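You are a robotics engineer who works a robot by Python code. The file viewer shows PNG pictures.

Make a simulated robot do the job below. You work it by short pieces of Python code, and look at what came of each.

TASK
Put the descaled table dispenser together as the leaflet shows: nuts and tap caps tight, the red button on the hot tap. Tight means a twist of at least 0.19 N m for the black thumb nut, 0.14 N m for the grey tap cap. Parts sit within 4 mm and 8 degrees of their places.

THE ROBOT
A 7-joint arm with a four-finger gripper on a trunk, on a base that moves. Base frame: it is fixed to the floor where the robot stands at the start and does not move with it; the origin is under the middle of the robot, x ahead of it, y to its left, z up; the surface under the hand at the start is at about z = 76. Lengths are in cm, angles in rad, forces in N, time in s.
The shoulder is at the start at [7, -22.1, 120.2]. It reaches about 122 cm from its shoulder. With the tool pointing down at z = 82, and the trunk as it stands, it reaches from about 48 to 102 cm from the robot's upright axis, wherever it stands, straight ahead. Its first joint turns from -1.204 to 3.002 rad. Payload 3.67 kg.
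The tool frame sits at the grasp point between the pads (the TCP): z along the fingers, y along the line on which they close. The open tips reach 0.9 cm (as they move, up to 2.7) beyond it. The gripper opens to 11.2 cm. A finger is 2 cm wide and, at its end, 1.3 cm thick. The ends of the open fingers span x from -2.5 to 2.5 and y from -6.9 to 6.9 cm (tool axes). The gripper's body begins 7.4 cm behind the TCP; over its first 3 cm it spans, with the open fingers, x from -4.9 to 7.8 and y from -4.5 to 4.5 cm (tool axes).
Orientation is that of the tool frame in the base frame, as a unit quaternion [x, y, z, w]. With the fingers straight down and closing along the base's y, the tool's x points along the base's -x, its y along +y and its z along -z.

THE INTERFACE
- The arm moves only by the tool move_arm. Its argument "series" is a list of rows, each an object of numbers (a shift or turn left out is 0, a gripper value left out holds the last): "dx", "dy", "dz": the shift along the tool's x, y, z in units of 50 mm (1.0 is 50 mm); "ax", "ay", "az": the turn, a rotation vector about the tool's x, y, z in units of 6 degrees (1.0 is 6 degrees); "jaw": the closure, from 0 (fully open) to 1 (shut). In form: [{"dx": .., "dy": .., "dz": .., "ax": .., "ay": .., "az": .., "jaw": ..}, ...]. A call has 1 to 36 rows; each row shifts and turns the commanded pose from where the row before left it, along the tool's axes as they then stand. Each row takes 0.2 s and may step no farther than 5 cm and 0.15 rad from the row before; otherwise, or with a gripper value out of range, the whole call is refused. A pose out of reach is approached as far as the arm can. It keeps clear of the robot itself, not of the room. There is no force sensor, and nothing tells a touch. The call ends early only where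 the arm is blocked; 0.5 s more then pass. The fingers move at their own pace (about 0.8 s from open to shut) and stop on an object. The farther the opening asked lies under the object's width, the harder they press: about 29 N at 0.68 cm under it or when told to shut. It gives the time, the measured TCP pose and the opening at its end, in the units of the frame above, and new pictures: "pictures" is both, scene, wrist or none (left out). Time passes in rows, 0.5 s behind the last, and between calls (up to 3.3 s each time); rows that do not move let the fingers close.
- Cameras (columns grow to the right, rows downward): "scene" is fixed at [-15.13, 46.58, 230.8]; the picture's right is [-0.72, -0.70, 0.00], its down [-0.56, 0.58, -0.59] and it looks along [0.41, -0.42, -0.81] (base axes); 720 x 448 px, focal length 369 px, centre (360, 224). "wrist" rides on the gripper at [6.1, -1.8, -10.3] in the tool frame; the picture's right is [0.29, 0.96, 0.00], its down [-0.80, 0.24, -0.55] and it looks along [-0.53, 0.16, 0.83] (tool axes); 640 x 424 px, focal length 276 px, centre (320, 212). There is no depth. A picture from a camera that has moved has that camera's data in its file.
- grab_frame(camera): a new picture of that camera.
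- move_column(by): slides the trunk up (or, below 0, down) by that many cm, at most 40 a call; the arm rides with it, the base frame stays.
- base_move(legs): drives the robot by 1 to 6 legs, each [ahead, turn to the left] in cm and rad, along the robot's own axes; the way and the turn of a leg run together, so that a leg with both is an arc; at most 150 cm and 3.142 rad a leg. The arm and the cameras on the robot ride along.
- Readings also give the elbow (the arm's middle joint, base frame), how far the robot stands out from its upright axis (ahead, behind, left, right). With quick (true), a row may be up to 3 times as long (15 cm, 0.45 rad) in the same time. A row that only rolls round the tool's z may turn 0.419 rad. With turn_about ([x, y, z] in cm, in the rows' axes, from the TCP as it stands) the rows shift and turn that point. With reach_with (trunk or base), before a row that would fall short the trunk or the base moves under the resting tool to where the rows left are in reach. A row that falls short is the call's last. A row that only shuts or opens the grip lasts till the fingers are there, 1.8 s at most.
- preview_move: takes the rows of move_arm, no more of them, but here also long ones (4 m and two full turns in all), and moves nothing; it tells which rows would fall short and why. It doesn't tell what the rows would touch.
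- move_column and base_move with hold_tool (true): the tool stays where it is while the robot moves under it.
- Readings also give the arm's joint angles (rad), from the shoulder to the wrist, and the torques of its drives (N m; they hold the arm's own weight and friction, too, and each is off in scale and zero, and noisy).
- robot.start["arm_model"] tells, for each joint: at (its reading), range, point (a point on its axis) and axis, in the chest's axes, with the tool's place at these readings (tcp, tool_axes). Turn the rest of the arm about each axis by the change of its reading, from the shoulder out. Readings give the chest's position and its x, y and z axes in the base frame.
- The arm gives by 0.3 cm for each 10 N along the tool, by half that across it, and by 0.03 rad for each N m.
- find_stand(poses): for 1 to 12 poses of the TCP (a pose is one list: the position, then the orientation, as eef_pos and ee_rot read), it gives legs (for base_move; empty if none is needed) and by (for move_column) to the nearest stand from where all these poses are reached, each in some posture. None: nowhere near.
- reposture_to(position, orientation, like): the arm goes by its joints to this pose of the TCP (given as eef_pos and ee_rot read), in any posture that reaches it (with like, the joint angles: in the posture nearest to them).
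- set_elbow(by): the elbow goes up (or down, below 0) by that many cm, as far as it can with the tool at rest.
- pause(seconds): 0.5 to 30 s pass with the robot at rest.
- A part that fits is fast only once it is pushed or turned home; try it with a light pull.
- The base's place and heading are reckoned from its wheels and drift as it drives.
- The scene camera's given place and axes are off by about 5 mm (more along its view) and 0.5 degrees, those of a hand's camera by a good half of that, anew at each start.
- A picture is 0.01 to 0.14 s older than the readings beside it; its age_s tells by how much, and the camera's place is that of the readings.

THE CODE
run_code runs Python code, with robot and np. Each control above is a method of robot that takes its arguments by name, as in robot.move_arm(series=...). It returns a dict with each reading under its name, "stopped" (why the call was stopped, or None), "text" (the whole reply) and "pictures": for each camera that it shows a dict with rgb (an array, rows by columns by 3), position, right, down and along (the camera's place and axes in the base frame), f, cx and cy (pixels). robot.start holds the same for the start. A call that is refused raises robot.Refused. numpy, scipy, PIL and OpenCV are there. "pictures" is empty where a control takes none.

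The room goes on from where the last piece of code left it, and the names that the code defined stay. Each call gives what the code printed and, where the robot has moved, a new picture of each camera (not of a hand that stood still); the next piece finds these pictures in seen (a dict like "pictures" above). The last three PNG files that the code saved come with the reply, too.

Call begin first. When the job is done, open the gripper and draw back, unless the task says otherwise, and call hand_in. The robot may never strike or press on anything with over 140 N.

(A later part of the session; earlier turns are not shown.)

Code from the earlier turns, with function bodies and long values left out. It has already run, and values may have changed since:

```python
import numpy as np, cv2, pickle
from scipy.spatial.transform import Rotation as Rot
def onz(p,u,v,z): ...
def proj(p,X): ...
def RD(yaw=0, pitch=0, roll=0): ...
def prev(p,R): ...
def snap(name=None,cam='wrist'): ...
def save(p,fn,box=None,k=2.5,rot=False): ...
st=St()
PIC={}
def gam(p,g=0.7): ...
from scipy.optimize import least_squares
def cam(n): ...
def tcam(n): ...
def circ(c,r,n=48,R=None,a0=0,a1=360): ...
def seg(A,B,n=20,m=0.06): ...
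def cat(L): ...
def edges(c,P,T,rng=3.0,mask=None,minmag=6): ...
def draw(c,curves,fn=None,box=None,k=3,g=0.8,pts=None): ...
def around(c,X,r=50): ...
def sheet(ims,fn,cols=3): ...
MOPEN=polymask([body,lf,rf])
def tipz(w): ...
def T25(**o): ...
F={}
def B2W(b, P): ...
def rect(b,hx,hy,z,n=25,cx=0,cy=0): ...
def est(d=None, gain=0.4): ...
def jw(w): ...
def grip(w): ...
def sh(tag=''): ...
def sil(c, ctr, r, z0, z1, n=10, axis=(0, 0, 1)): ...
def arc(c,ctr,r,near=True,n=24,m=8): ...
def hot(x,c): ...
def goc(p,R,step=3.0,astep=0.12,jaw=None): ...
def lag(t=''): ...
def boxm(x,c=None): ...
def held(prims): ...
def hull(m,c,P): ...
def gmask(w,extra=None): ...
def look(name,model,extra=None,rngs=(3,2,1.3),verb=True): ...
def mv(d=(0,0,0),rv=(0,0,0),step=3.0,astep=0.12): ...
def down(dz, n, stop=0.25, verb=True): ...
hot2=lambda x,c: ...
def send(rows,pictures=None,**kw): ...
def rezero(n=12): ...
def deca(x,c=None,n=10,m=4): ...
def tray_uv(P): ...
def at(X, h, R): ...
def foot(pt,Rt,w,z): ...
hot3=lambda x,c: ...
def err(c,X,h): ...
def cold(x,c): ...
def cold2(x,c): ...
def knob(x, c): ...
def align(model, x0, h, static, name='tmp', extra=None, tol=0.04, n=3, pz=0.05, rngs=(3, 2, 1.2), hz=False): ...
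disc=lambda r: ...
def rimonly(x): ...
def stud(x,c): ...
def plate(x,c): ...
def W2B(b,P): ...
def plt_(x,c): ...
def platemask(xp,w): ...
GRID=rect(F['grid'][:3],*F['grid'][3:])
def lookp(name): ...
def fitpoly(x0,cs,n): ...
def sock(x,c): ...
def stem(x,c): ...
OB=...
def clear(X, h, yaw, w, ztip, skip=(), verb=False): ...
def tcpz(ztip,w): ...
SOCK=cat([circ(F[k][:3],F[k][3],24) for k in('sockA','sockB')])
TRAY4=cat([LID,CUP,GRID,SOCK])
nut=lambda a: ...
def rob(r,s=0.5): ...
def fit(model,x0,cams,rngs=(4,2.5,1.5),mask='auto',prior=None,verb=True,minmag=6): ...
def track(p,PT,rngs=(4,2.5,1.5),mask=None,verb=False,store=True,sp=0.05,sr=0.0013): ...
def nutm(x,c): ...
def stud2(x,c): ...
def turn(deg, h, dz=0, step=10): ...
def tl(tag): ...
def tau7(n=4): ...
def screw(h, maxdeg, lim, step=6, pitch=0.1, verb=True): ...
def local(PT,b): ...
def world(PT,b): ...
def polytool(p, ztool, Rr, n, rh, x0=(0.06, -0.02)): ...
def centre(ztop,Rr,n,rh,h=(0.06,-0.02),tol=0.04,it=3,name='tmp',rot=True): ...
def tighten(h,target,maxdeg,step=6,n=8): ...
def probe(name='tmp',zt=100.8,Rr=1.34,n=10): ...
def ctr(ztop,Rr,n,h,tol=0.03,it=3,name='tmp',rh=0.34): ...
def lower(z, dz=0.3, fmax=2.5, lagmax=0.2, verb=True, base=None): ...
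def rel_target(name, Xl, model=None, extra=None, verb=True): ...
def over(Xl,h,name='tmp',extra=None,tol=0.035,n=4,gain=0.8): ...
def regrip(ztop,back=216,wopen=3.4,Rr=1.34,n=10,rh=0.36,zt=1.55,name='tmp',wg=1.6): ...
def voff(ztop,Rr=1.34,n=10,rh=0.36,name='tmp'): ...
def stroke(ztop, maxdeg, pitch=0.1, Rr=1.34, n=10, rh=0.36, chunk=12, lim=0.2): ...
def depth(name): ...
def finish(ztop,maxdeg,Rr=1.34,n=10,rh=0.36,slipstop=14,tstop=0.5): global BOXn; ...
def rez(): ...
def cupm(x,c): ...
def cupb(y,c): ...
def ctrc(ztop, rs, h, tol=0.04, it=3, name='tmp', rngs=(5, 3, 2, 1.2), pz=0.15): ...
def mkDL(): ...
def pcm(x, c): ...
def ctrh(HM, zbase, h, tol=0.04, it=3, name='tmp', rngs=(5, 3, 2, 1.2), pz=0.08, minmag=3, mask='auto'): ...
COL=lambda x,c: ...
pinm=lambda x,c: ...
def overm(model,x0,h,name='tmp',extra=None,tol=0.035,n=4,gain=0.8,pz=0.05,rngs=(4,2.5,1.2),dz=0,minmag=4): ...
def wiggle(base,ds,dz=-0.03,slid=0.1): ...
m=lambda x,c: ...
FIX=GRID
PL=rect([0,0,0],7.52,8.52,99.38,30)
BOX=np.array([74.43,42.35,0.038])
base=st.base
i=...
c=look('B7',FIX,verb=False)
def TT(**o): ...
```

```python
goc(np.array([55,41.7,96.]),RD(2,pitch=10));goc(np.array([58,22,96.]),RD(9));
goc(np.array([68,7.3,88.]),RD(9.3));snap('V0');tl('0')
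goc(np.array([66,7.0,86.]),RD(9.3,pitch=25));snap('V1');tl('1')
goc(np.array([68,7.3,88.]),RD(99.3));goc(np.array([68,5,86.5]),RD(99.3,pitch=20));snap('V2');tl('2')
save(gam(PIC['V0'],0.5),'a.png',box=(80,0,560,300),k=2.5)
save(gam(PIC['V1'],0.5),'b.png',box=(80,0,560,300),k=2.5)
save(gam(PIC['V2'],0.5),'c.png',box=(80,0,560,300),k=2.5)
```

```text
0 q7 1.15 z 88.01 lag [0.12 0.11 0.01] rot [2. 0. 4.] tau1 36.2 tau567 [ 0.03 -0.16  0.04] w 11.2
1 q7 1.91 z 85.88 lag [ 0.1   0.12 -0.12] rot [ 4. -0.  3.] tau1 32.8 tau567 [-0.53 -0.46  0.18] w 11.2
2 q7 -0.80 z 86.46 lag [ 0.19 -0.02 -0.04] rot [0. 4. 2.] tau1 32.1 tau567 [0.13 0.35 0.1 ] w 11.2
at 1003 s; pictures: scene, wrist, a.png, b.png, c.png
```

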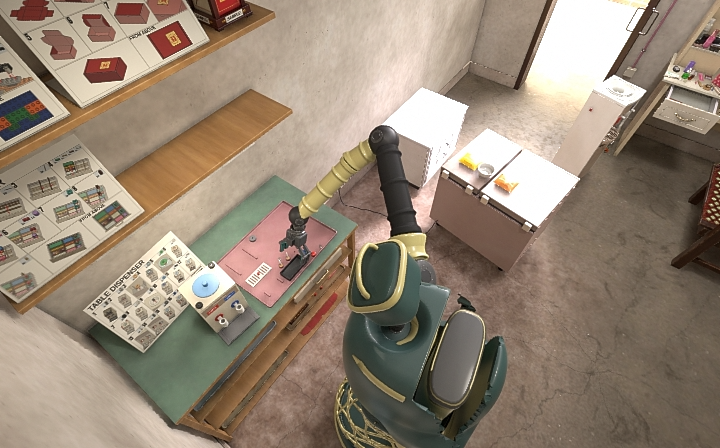

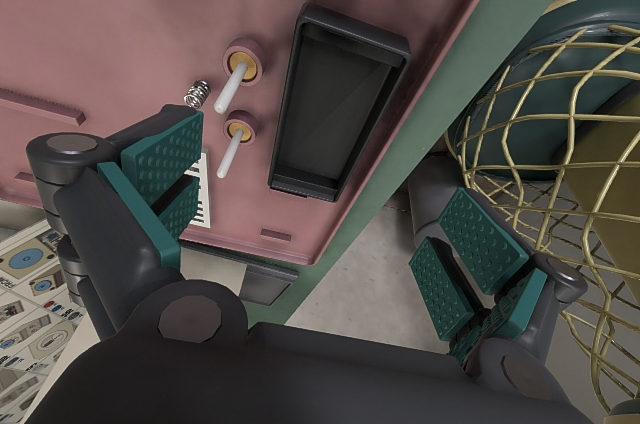

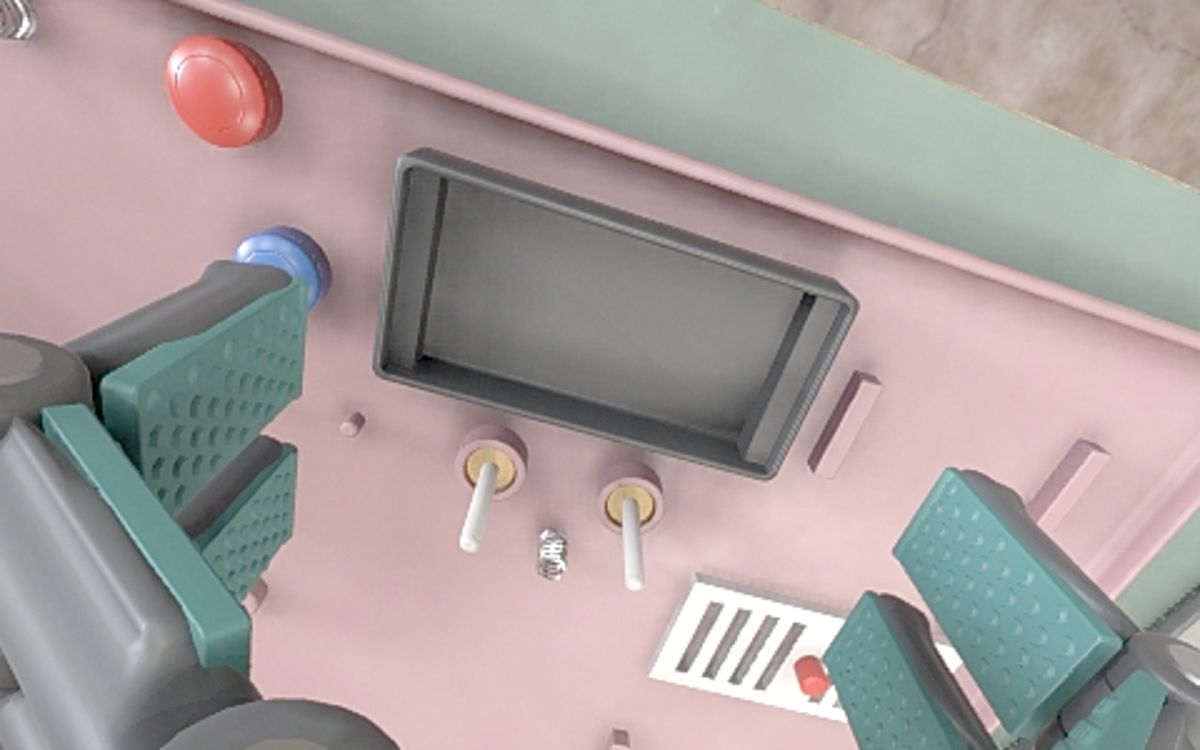

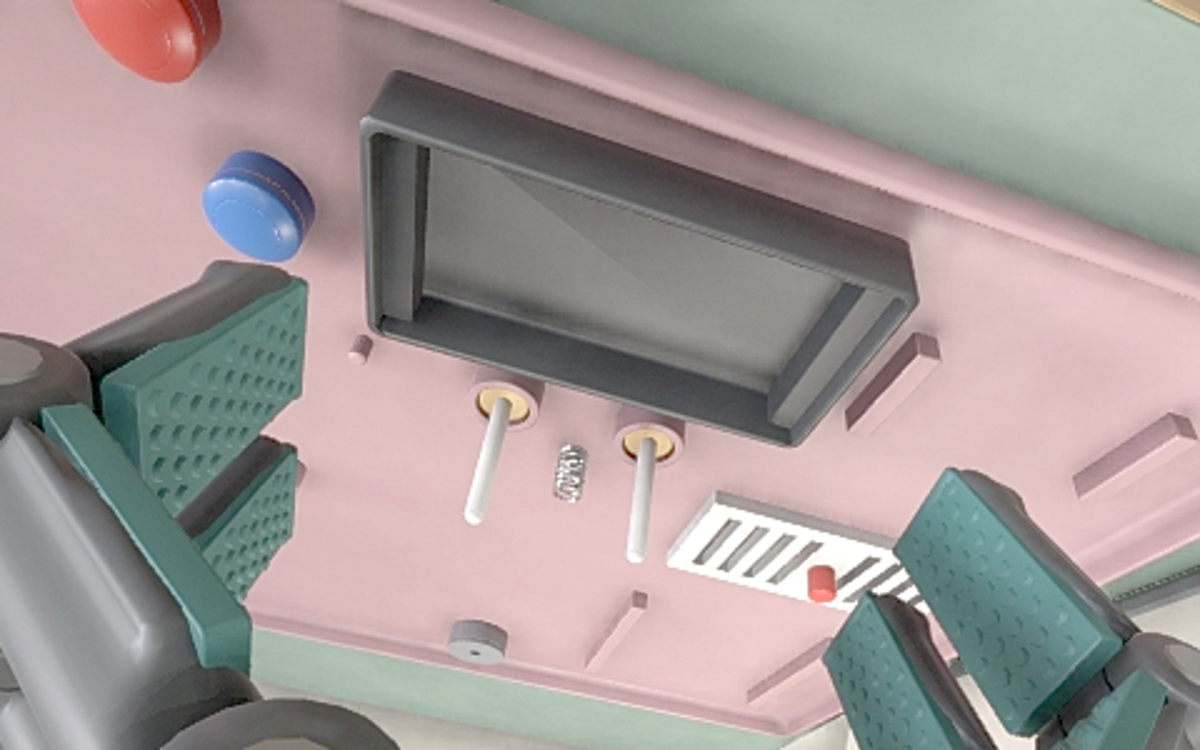

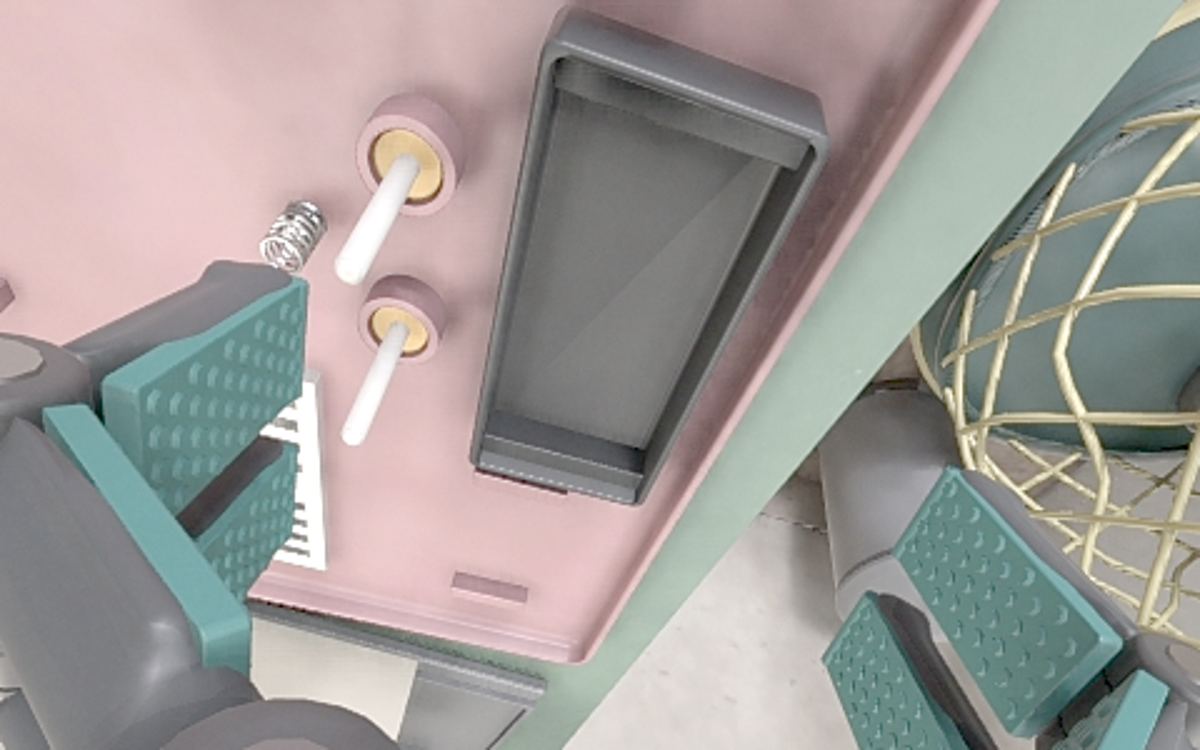

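```python
FIX=cat([GRID,SOCK]);cs=[]
for n in('V0','V1','V2'):
    track(n,cat([GRID,SOCK,TRAY4]),verb=True);cs.append(cam(n))
for nm,o in dict(lr=dict(V0=(414,368),V1=(412,321)),ll=dict(V0=(746,462),V1=(776,429)),fr=dict(V0=(424,355),V1=(421,294)),fl=dict(V0=(738,440),V1=(767,393)),br=dict(V0=(379,373),V1=(374,330)),bl=dict(V0=(770,477),V1=(795,445)),tr=dict(V0=(402,160),V1=(365,122)),tl=dict(V0=(856,303),V1=(914,303))).items():
    X,e=TT(**o);print(nm,X,'local',W2B([67.8,7.2,0.163],X),'err %.1f'%e)
def dtm(x,c): # x,y,yaw,hx,hy,ztop,ledge y,ledge z
    b=x[:3];L=[]
    C=B2W(b,[[-x[3],-x[4],x[5]],[x[3],-x[4],x[5]],[x[3],x[4],x[5]],[-x[3],x[4],x[5]]]);Cb=C.copy();Cb[:,2]=76.58
    for i in range(4):
        A,B=C[i],C[(i+1)%4];n=np.cross(B-A,[0,0,1]);vis=(c['position']-A)@n>0
        L.append(seg(Cb[i],Cb[(i+1)%4],20,0.1) if vis else seg(A,B,20,0.1))
    for s_ in(1,-1): L.append(seg(*B2W(b,[[-2.2,s_*x[6],x[7]],[2.4,s_*x[6],x[7]]]),14))
    return cat(L)
DT=fit(dtm,[67.8,7.2,0.163,3.05,6.5,78.5,5.45,77.85],cs,rngs=(4,3,2,1.2),minmag=3)
sheet([draw(c,[dtm(DT,c)],box=around(c,[67.8,7.2,77.5],125),k=2.2,g=0.5) for c in cs],'a.png')
```

```text
track d [ 0.018 -0.069  0.043] [-0.931 -0.788 -0.487] n 209 med 0.09
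track d [ 0.089 -0.103  0.085] [ 0.754 -0.922 -1.152] n 265 med 0.17
track d [-0.082  0.072  0.027] [ 1.122  0.277 -0.362] n 156 med 0.15
lr [71.473  2.37  78.138] local [ 2.84  -5.362] err 0.0
ll [69.613 13.171 78.384] local [2.758 5.597] err 1.1
fr [71.415  2.383 77.074] local [ 2.786 -5.339] err 0.7
fl [69.516 12.908 77.16 ] local [2.619 5.354] err 0.2
br [71.861  1.515 78.622] local [ 3.085 -6.269] err 0.1
bl [69.668 13.994 78.624] local [2.945 6.401] err 0.2
tr [66.111  0.456 78.601] local [-2.761 -6.381] err 0.1
tl [63.888 12.86  78.917] local [-2.941  6.22 ] err 0.0
fit [67.905  7.258  0.169  3.077  6.47  78.701  5.44  78.075] n 324 med 0.23 inl 0.93
at 1003 s; pictures: a.png
```

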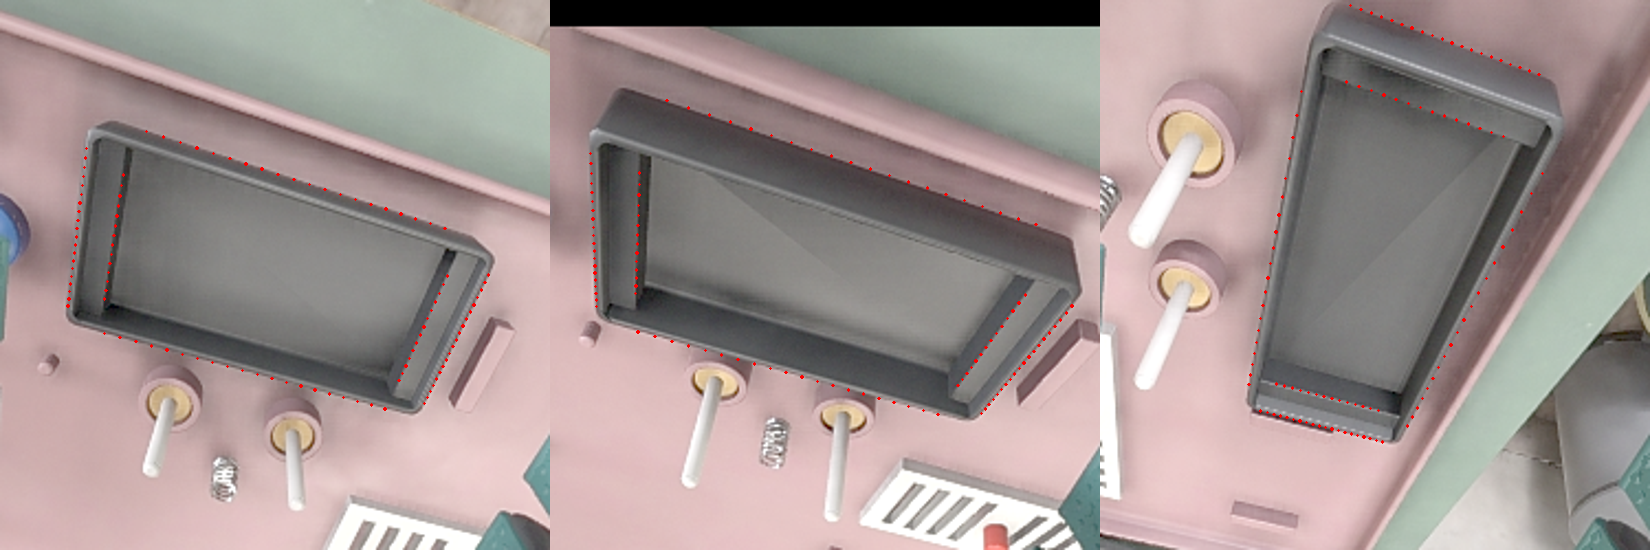

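```python
def gpts(w):
    # surface points of the gripper in the tool frame (rough envelope)
    t=tipz(w)-0.1;P=[]
    for sy in(1,-1):
        for x0,x1 in((0.5,2.55),(-2.5,-0.45)):
            for x in np.linspace(x0,x1,4):
                for z in np.linspace(0,4.2,10):
                    for y in(0,0.65,1.3+z*0.05): P.append([x,sy*(w/2+y),t-z])
                for y in(0.3,1.0): P.append([x,sy*(w/2+y),t])
        for x0,x1 in((0.35,2.8),(-2.75,-0.3)):
            for x in np.linspace(x0,x1,4):
                for s_ in np.linspace(0,1,6):
                    y=(w/2+1.25)*(1-s_)+2.65*s_;z=(t-5.0)*(1-s_)-8.05*s_;r=1.05+0.25*s_
                    for a in np.linspace(0,6.28,12,endpoint=False): P.append([x,sy*(y+r*np.cos(a)),z+r*np.sin(a)])
    for x in np.linspace(-4.9,7.8,18):
        for y in np.linspace(-4.5,4.5,12):
            for z in(-7.4,-8.4,-9.4,-10.4):
                if z==-7.4 or x in(-4.9,7.8) or abs(y)==4.5: P.append([x,y,z])
    for x in np.linspace(-5.2,9.5,12):
        for y in np.linspace(-5,5,8):
            for z in(-11.5,-14): P.append([x,y,z])
    return np.array(P)
def sdbox(P,c,h):
    q=np.abs(P-c)-h;return np.linalg.norm(np.maximum(q,0),axis=1)+np.minimum(q.max(1),0)
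def sdcyl(P,x,y,r,z0,z1):
    q=np.stack([np.hypot(P[:,0]-x,P[:,1]-y)-r,np.abs(P[:,2]-(z0+z1)/2)-(z1-z0)/2],1);return np.linalg.norm(np.maximum(q,0),axis=1)+np.minimum(q.max(1),0)
EXTRA={}
def dclear(p,R,w,skip=(),b=None,n=3):
    b=BOX if b is None else b
    P=Rot.from_euler('z',-b[2]).apply(R.apply(gpts(w))+p-[b[0],b[1],0]);o={}
    o['body']=sdbox(P,[0,0,87.7],[7.52,8.52,11.7]).min();o['base']=sdbox(P,[-11.3,0,76.7],[3.85,8.5,0.65]).min();o['frame']=sdbox(P,[-11.5,0,77.55],[3.55,6.95,0.25]).min()
    o['nut']=sdcyl(P,-5.6,6.6,1.36,99.3,100.85).min();o['lid']=min(sdcyl(P,0,0,5.3,99.3,100.1).min(),sdcyl(P,0,0,1,99.3,101.8).min());o['table']=P[:,2].min()-76.05
    for nm,s_ in(('H',1),('C',-1)):
        o['tap'+nm]=min(sdcyl(P,-11.5,4*s_,1.3,85.5,89.65).min(),sdcyl(P,-11.5,4*s_,0.6,84.3,85.5).min(),sdbox(P,[-9,4*s_,87.6],[1.6,0.6,0.7]).min(),sdbox(P,[-7.6,4*s_,87.6],[0.25,1.7,1.7]).min())
    for k,v in EXTRA.items(): o[k]=sdcyl(P,*v).min()
    return [(k,round(float(o[k]),2)) for k in sorted(o,key=o.get) if k not in skip][:n]
hcor=np.array([-2.45,-0.02,2.5])
Rp=RD(180+np.degrees(DT[2]),pitch=-45);Pp=at(B2W(DT[:3],[[-1.1,-5.955,77.27]]),hcor,Rp);print(Pp,Rp.apply([0,0,1]),Rp.apply([1,0,0]))
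for dx,lift,th in[(1.3,0.55,45),(1.6,0.55,45),(1.3,0.3,40),(1.6,0.3,40),(2.0,1.0,45)]:
    Rq=RD(180+np.degrees(BOX[2]),pitch=-th);Pq=at(B2W(BOX,[[-11.5-dx-1.1,-5.955,77.35+0.7+lift]]),hcor,Rq)
    print(dx,lift,th,Pq,dclear(Pq,Rq,1.05),dclear(Pq,Rq,1.7))
goc(np.array([66,3,92.]),RD(99.3));goc(np.array([66,3,92.]),RD(189.7));tl('flip')
print(prev(Pp+[0,0,6],Rp));print(prev(Pp,Rp));print(prev(Pq,Rq))
```

```text
[67.792  1.177 80.77 ] [ 0.697  0.119 -0.707] [0.697 0.119 0.707]
1.3 0.55 45 [60.732 35.85  82.1  ] [('tapC', 0.3), ('frame', 0.74), ('base', 1.19)] [('tapC', 0.35), ('frame', 0.71), ('base', 1.16)]
1.6 0.55 45 [60.432 35.839 82.1  ] [('tapC', 0.56), ('frame', 0.74), ('base', 1.19)] [('tapC', 0.59), ('frame', 0.71), ('base', 1.16)]
1.3 0.3 40 [61.037 35.861 81.84 ] [('tapC', 0.26), ('frame', 0.49), ('base', 0.94)] [('tapC', 0.28), ('frame', 0.46), ('base', 0.91)]
1.6 0.3 40 [60.737 35.85  81.84 ] [('tapC', 0.43), ('frame', 0.49), ('base', 0.94)] [('frame', 0.46), ('tapC', 0.48), ('base', 0.91)]
2.0 1.0 45 [60.032 35.823 82.55 ] [('tapC', 0.49), ('frame', 1.19), ('base', 1.64)] [('tapC', 0.52), ('frame', 1.16), ('base', 1.61)]
flip q7 -2.04 z 91.93 lag [ 0.05  0.11 -0.07] rot [4. 2. 1.] tau1 31.1 tau567 [ 0.16 -0.01  0.06] w 11.2
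every row is in reach
every row is in reach
every row is in reach
at 1008 s; pictures: scene, wrist
```

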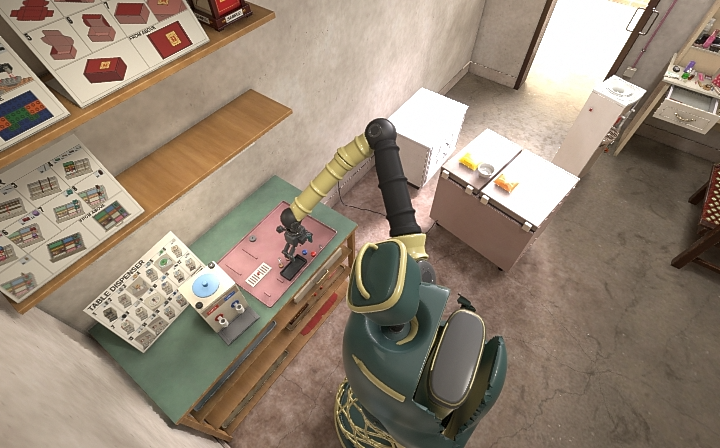

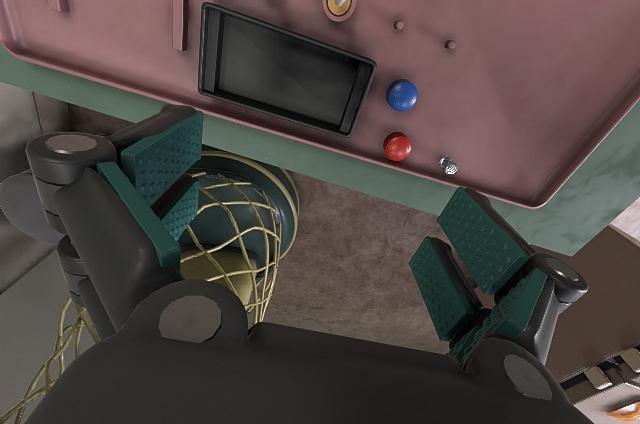

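```python
def tclear(p,R,w,skip=(),n=3):
    P=R.apply(gpts(w))+p;o={}
    for k,(x,y,r,zt) in OB.items(): o[k]=sdcyl(P,x,y,r,76,zt).min()
    o['floor']=P[:,2].min()-76.56
    Q=Rot.from_euler('z',-F['tray'][2]).apply(P-[F['tray'][0],F['tray'][1],0])
    o['rim']=min(min(sdbox(Q,[s_*17.85,0,77],[0.45,25,1.0]).min(),sdbox(Q,[0,s_*24.5,77],[18.2,0.5,1.0]).min()) for s_ in(1,-1))
    return [(k,round(float(o[k]),2)) for k in sorted(o,key=o.get) if k not in skip][:n]
print(tclear(Pp,Rp,1.8,n=5))
grip(1.9);goc(Pp+[-1,0,7],Rp);goc(Pp+[0,0,2.6],Rp);tl('h')
c=look('V3',FIX)
def dt3(x,c): return dtm([x[0],x[1],x[2],*DT[3:]],c)
d3=fit(dt3,DT[:3],[c],rngs=(4,2,1.2),minmag=3)
print('corner in tray',W2B(d3,c['pt']+c['Rt'].apply(hcor)),(c['pt']+c['Rt'].apply(hcor))[2])
draw(c,[dt3(d3,c),FIX],'a.png',box=(0,0,500,330),k=2.2,g=0.55)
```

```text
[('floor', 0.62), ('blue', 0.81), ('rim', 1.38), ('red', 1.84), ('stA', 3.26)]
h q7 -1.22 z 83.36 lag [ 0.21  0.1  -0.01] rot [ 3. -3.  3.] tau1 25.6 tau567 [-1.08 -0.45  0.11] w 1.95
track d [ 0.017 -0.065  0.022] [ 1.182 -0.57  -1.12 ] n 75 med 0.16
 actual-cmd [0.198 0.022 0.079] [ 3.21  -3.418  2.627]
fit [67.888  7.271  0.17 ] n 74 med 0.13 inl 0.95
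corner in tray [-0.879 -5.973] 79.94921311464816
at 1012 s; pictures: scene, wrist, a.png
```

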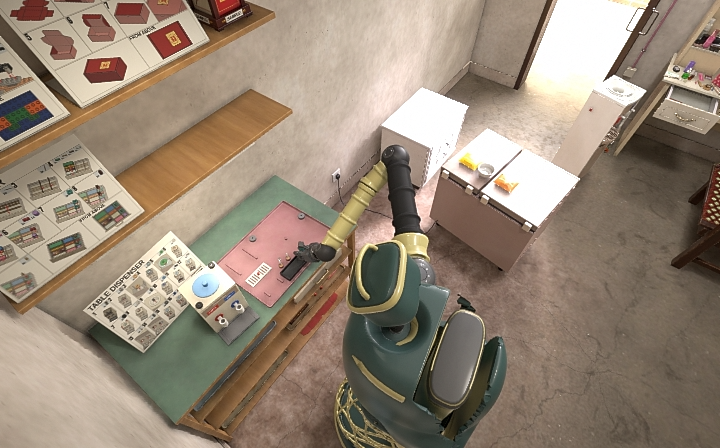

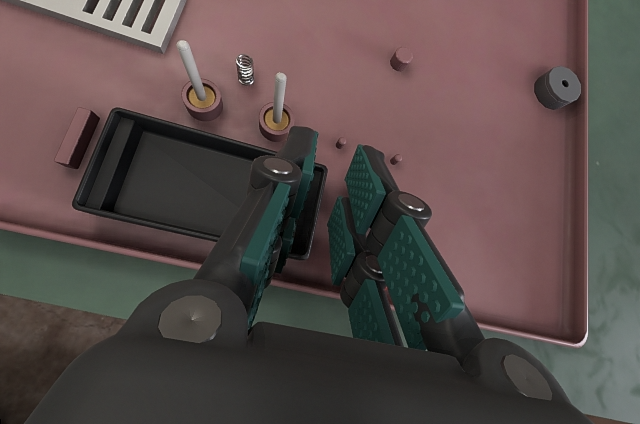

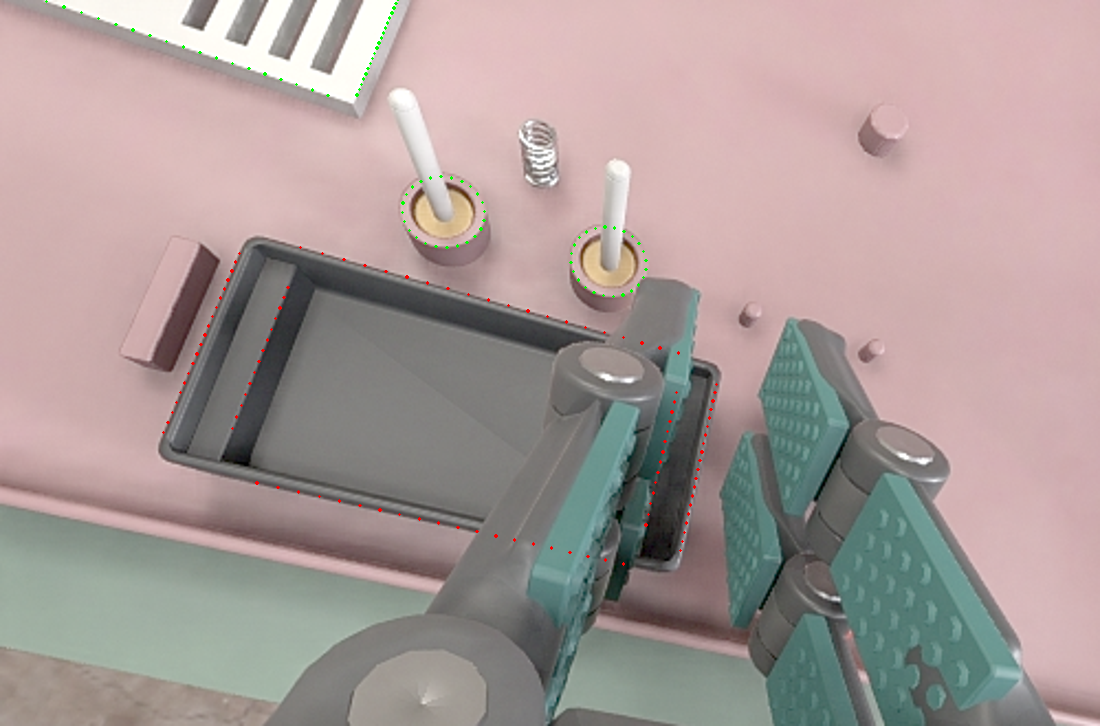

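```python
mv([-0.15,0,-1.2],step=1);r=lower(st.cp[2]-1.5,dz=0.25,lagmax=0.35,fmax=1.8)
c=look('V4',FIX);d3=fit(dt3,d3,[c],rngs=(4,2,1.2),minmag=3)
X=c['pt']+c['Rt'].apply(hcor);print('corner in tray',W2B(d3,X),X[2])
if not r:
    grip(1.3);print(st.w);grip(0.9);print(st.w);grip(0.3);tl('g')
    c=look('V5',FIX);d3=fit(dt3,d3,[c],rngs=(4,2,1.2),minmag=3)
    # tray pose in the tool frame
    Rh0=c['Rt'].inv()*Rot.from_euler('z',d3[2]);th0=c['Rt'].inv().apply(np.array([d3[0],d3[1],76.56])-c['pt'])
    mv([0,0,0.6]);mv([0,0,2]);tl('up')
    def heldm(wm,R0_,t0_):
        # wm(c): edges in the part's frame for a camera in that frame; x: shift and turn in the part's frame
        def m(x,c):
            Rr=R0_*Rot.from_rotvec(x[3:6]);t=t0_+R0_.apply(x[:3])
            P,T=wm(dict(position=Rr.inv().apply(c['position']-t)));return Rr.apply(P)+t,Rr.apply(T)
        return m
    def dtl(c):
        P,T=dtm([0,0,0,*DT[3:]],dict(position=c['position']+[0,0,76.56]));return P-[0,0,76.56],T
    HD=heldm(dtl,Rh0,th0);p=snap('V6')
    hx=fit(HD,np.zeros(6),[tcam(p)],prior=np.array([.3,.3,.3,.05,.05,.05]),rngs=(6,4,2,1.2),minmag=3)
    draw(tcam(p),[HD(hx,tcam(p))],'a.png',box=(0,0,500,330),k=2.2,g=0.55)
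```

```text
free 81.77/-0.15/0.0 81.59/-0.08/0.1 81.39/-0.03/-0.3 81.05/-0.12/0.1 80.80/-0.12/-0.6 80.66/-0.01/-0.2 lag [ 0.118  0.063 -0.01 ]
track d [ 0.055  0.034 -0.073] [-0.659  0.338  0.065] n 46 med 0.27
 actual-cmd [ 0.142  0.034 -0.085] [ 2.581 -1.654  3.064]
fit [67.884  7.227  0.17 ] n 73 med 0.12 inl 1.00
corner in tray [-1.073 -5.885] 77.08511951204773
1.26
1.16
g q7 -1.38 z 80.47 lag [ 0.26 -0.01 -0.2 ] rot [ 4. -3.  4.] tau1 23.5 tau567 [-1.05 -0.35  0.01] w 1.16
track d [ 0.     0.119 -0.024] [-0.104  0.282  0.653] n 46 med 0.28
 actual-cmd [ 0.246  0.059 -0.172] [ 5.241 -1.433  4.09 ]
fit [67.92   7.269  0.173] n 64 med 0.16 inl 0.98
up q7 -1.41 z 83.28 lag [0.05 0.1  0.01] rot [ 3. -1.  1.] tau1 24.8 tau567 [-1.04 -0.12  0.1 ] w 1.16
fit [ 0.007  0.03  -0.026 -0.009 -0.002 -0.004] n 63 med 0.06 inl 1.00
at 1019 s; pictures: scene, wrist, a.png
```

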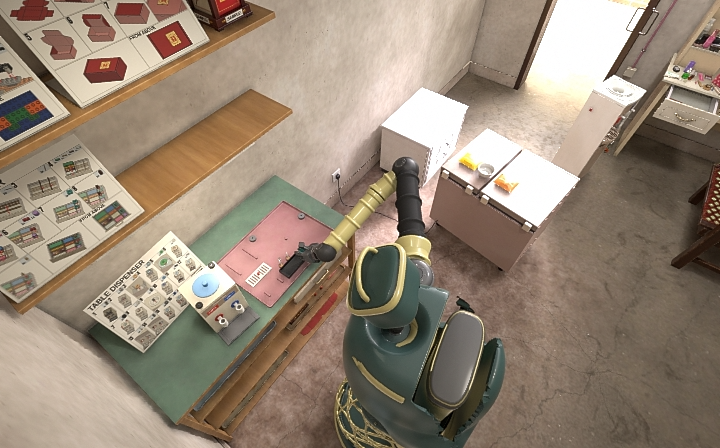

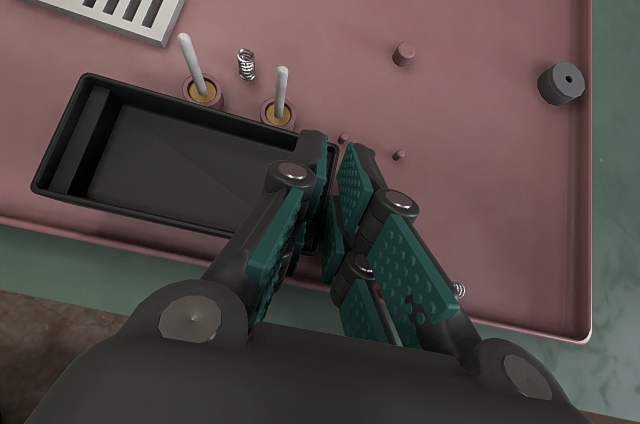

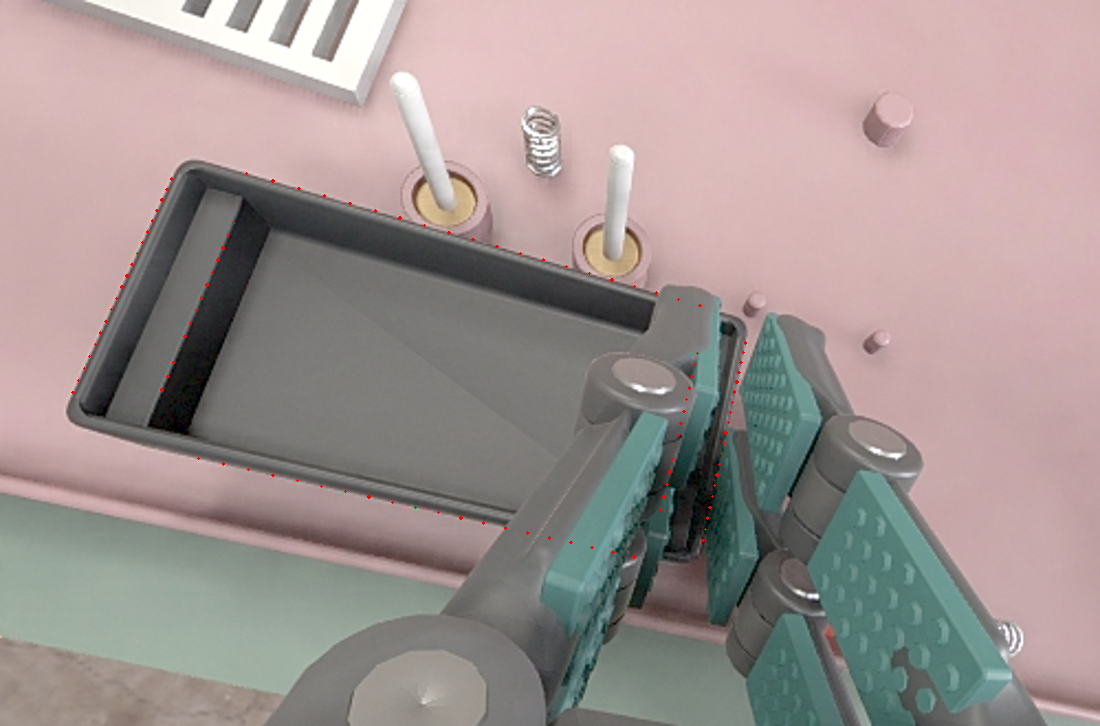

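```python
Rh=Rh0*Rot.from_rotvec(hx[3:]);th=th0+Rh0.apply(hx[:3])
DTH=Rh.apply(np.array([[a*3.15,b_*6.55,z] for a in(1,-1) for b_ in(1,-1) for z in(0,2.2)]))+th
def pose_for(Xl,rv=(0,0,0),b=None):
    b=BOX if b is None else b
    Rw=Rot.from_euler('z',b[2])*Rot.from_rotvec(rv);R=Rw*Rh.inv();return B2W(b,[list(Xl)])-R.apply(th),R
mv([-2,0,3]);P,R=pose_for([-19.5,-15,81.5]);goc(P,R,step=2.5)
P,R=pose_for([-19.5,0,79.0]);print(P,dclear(P,R,1.16));goc(P+[0,0,1.5],R,step=2.5);goc(P,R);tl('front')
p=snap('V7');c=cam(p)
def frm(x,c): # box x,y,yaw, frame centre, half x, half y, z top, tap x, tap y
    b=x[:3];L=[rect(b,x[4],x[5],x[6],20,cx=x[3]),rect(b,x[4]+0.4,x[5]+0.4,x[6],20,cx=x[3])]
    for s_ in(1,-1): q=B2W(b,[[x[7],s_*x[8],89.65]]);L+=[circ(q,1.3,20),circ(q,0.88,16)]
    return cat(L)
fx=np.r_[BOX,-11.5,3.2,6.6,77.8,-11.5,4.0]
draw(c,[frm(fx,c)],'a.png',box=(0,0,500,330),k=2.2,g=0.6)
draw(cam('E0'),[frm(fx,c)],'b.png',box=(200,50,440,260),k=4,g=0.6)
```

```text
[54.129 35.566 82.912] [('table', 3.27), ('tapC', 4.88), ('frame', 4.95)]
front q7 -0.75 z 82.92 lag [0.07 0.05 0.01] rot [ 1. -0.  5.] tau1 39.2 tau567 [-0.92 -0.92  0.03] w 1.16
at 1024 s; pictures: scene, wrist, a.png, b.png
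```

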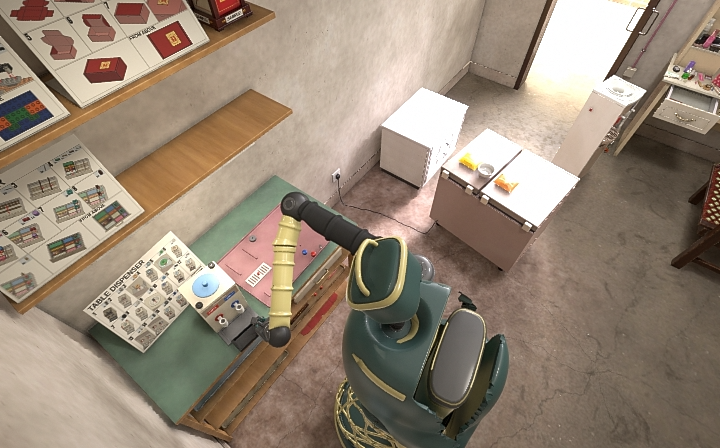

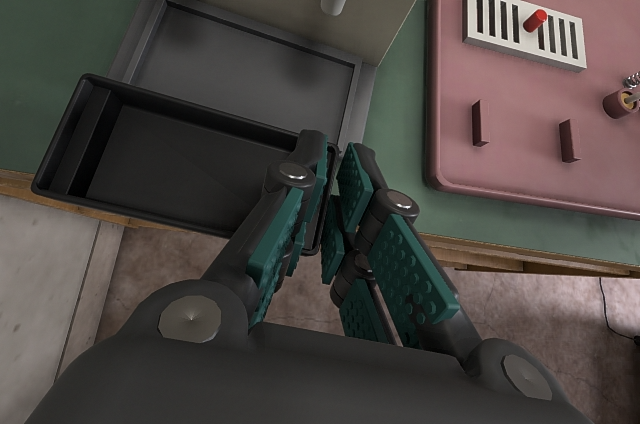

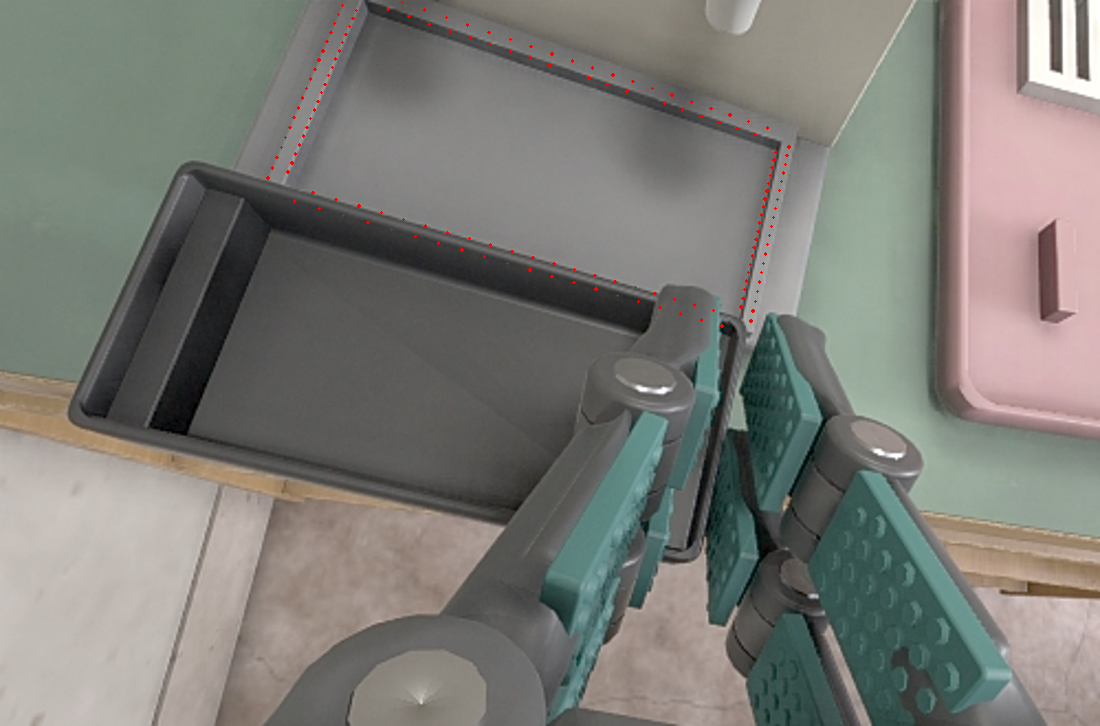

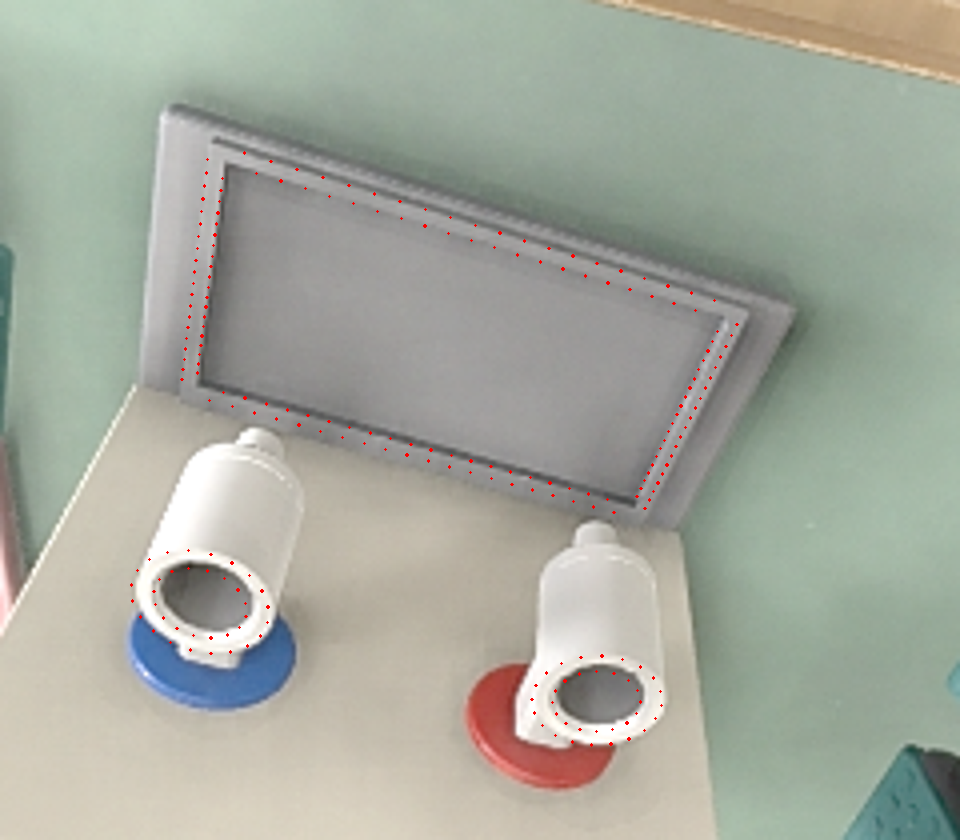

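```python
def frl(b,d,c,cx=-11.5):
    hx_,hy_,zt,zb=d[:4];L=[]
    C=B2W(b,[[cx-hx_,-hy_,zt],[cx+hx_,-hy_,zt],[cx+hx_,hy_,zt],[cx-hx_,hy_,zt]]);Cb=C.copy();Cb[:,2]=zb
    for i in range(4):
        A,B=C[i],C[(i+1)%4];n=np.cross(B-A,[0,0,1]);n/=np.linalg.norm(n);k=30 if i%2 else 16
        L.append(seg(A,B,k,0.04))
        if (c['position']-A)@n<-6: L.append(seg(Cb[i],Cb[(i+1)%4],k,0.08))
    return cat(L)
names=['E0','E1','V7'];cs=[cam(n) for n in names]
for i,c_ in enumerate(cs): c_['i']=i
mm=lambda x,c: frl(x[4+3*c['i']:7+3*c['i']],x[:4],c)
msk={0:MOPEN,1:MOPEN,2:gmask(1.16,DTH)}
def fitm(model,x0,cams,masks,rngs=(3,2,1.2),minmag=3,prior=None):
    x0=np.array(x0,float);x=x0.copy()
    for rng in rngs:
        E=[edges(c,*model(x,c),rng,masks[i],minmag) for i,c in enumerate(cams)]
        dat=lambda x: np.concatenate([((proj(c,model(x,c)[0])-e[0])*e[1]).sum(1)[e[2]] for c,e in zip(cams,E)])
        x=least_squares(lambda x: np.r_[rob(dat(x),max(0.5,rng/4)),(x-x0)/(prior if prior is not None else 10)],x).x
    d=dat(x);print('fit',x,len(d),'inl %.2f'%np.mean(np.abs(d)<0.7));return x
xx=fitm(mm,np.r_[3.2,6.62,77.8,77.35,BOX+[-0.1,0.08,0],BOX+[-0.1,0.08,0],BOX+[-0.15,-0.08,0]],cs,msk,rngs=(2,1.5,1.2))
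FD=xx[:4]
sheet([draw(c_,[mm(xx,c_)],box=around(c_,B2W(BOX,[[-11.5,0,77.8]]),130),k=2.2,g=0.6) for c_ in cs],'a.png')
```

```text
fit [ 3.235  6.577 77.957 77.559 74.313 42.396  0.039 74.1   42.306  0.036 73.96  42.2    0.037] 374 inl 0.91
at 1024 s; pictures: a.png
```

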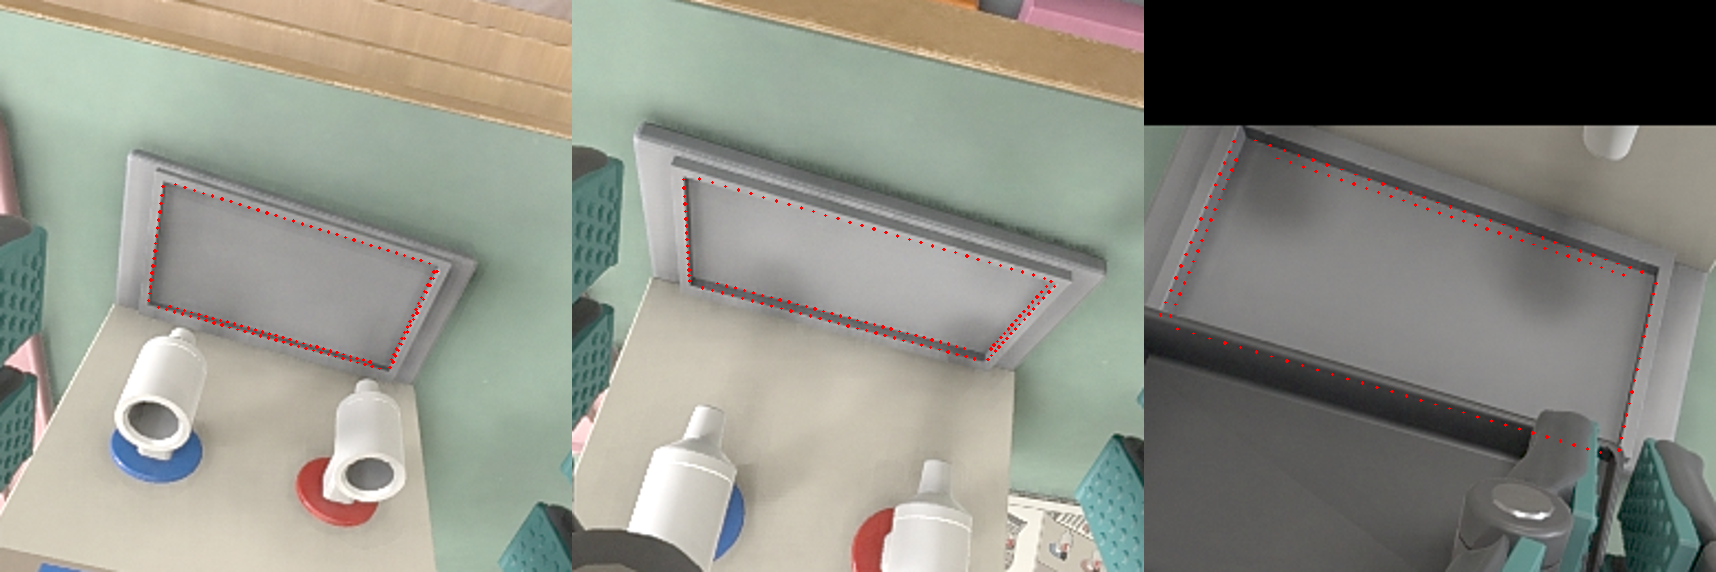

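```python
track('V7',GRID,mask=msk[2],verb=True);c=cam('V7')
for z in(77.75,77.85,77.95):
    A=onz(c,781/2.2,141/2.2,z);B=onz(c,365/2.2,2/2.2,z);print(z,W2B(BOX,A),W2B(BOX,B),np.linalg.norm(A-B))
cs[2]=c;c['i']=2
xx=fitm(mm,np.r_[3.22,6.62,77.8,77.4,BOX+[-0.05,0.05,0],BOX+[-0.05,0.0,0],BOX+[-0.15,-0.1,0]],cs,msk,rngs=(1.5,1.2),prior=np.r_[1,1,.02,.02,[1]*9])
FD=xx[:4]
sheet([draw(c_,[mm(xx,c_)],box=around(c_,B2W(BOX,[[-11.5,0,77.8]]),130),k=2.2,g=0.6) for c_ in cs],'a.png')
```

```text
track d [0.001 0.07  0.034] [-1.01  -0.636  0.517] n 78 med 0.11
77.75 [-8.12  -6.636] [-8.238  6.593] 13.23017871660761
77.85 [-8.209 -6.621] [-8.326  6.531] 13.15272628356745
77.95 [-8.297 -6.606] [-8.413  6.469] 13.075273850527283
fit [ 3.248  6.647 77.803 77.397 74.398 42.432  0.039 74.353 42.339  0.036 74.107 42.338  0.039] 374 inl 0.89
at 1024 s; pictures: a.png
```

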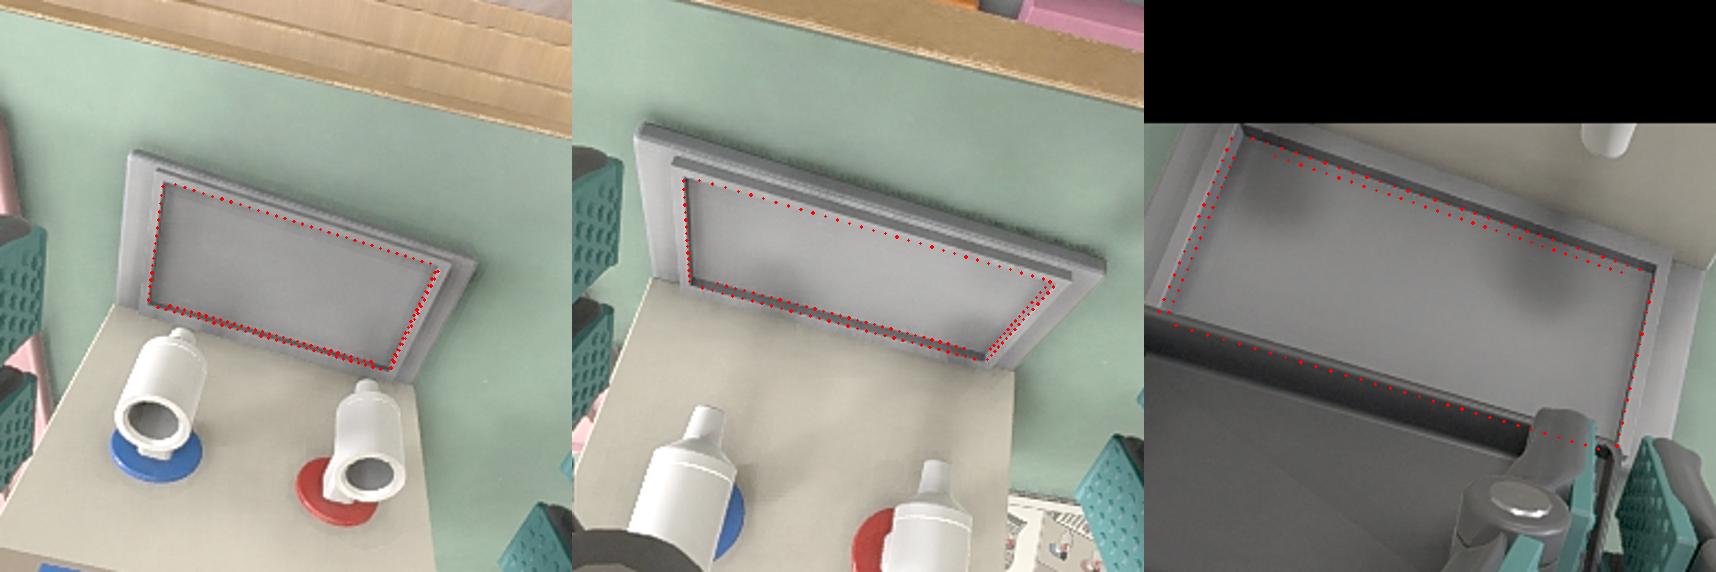

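```python
FD=np.array([3.24,6.62,77.8,77.4]);BF=BOX+[0.04,-0.03,0.004]
def trayrel(name):
    global BF,Rh,th
    c=look(name,GRID,DTH,verb=False);p=PIC[name]
    BF=fit(lambda x,c: frl(x,FD,c),BF,[c],rngs=(1.6,1.2),mask=gmask(c['w'],DTH),minmag=3,prior=np.array([.2,.2,.02]))
    HD=heldm(dtl,Rh,th);hx=fit(HD,np.zeros(6),[tcam(p)],prior=np.array([.1,.1,.05,.02,.01,.02]),rngs=(2,1.2),minmag=3,verb=False)
    Rr=Rh*Rot.from_rotvec(hx[3:]);t=th+Rh.apply(hx[:3])
    X=c['pt']+c['Rt'].apply(t);rv=(Rot.from_euler('z',-BF[2])*c['Rt']*Rr).as_rotvec()
    loc=np.r_[W2B(BF,X),X[2]];print('tray local',loc,'rot',rv*1000,'slip',hx)
    P,T=HD(hx,tcam(p));draw(c,[frl(BF,FD,c),(c['Rt'].apply(P)+c['pt'],c['Rt'].apply(T))],'a.png',box=(0,0,500,330),k=2.2,g=0.6)
    return loc,rv
P,R=pose_for([-17.5,0,78.5],b=BF);goc(P,R);loc,rv=trayrel('V8');tl('x')
```

```text
fit [74.468 42.339  0.039] n 92 med 0.18 inl 0.89
tray local [-17.387   0.035  78.571] rot [-2.342 -5.486  3.19 ] slip [ 0.001  0.005 -0.021 -0.004 -0.004 -0.002]
x q7 -0.78 z 82.41 lag [ 0.11  0.09 -0.  ] rot [3. 1. 2.] tau1 40.7 tau567 [-0.99 -1.04  0.08] w 1.16
at 1025 s; pictures: scene, wrist, a.png
```

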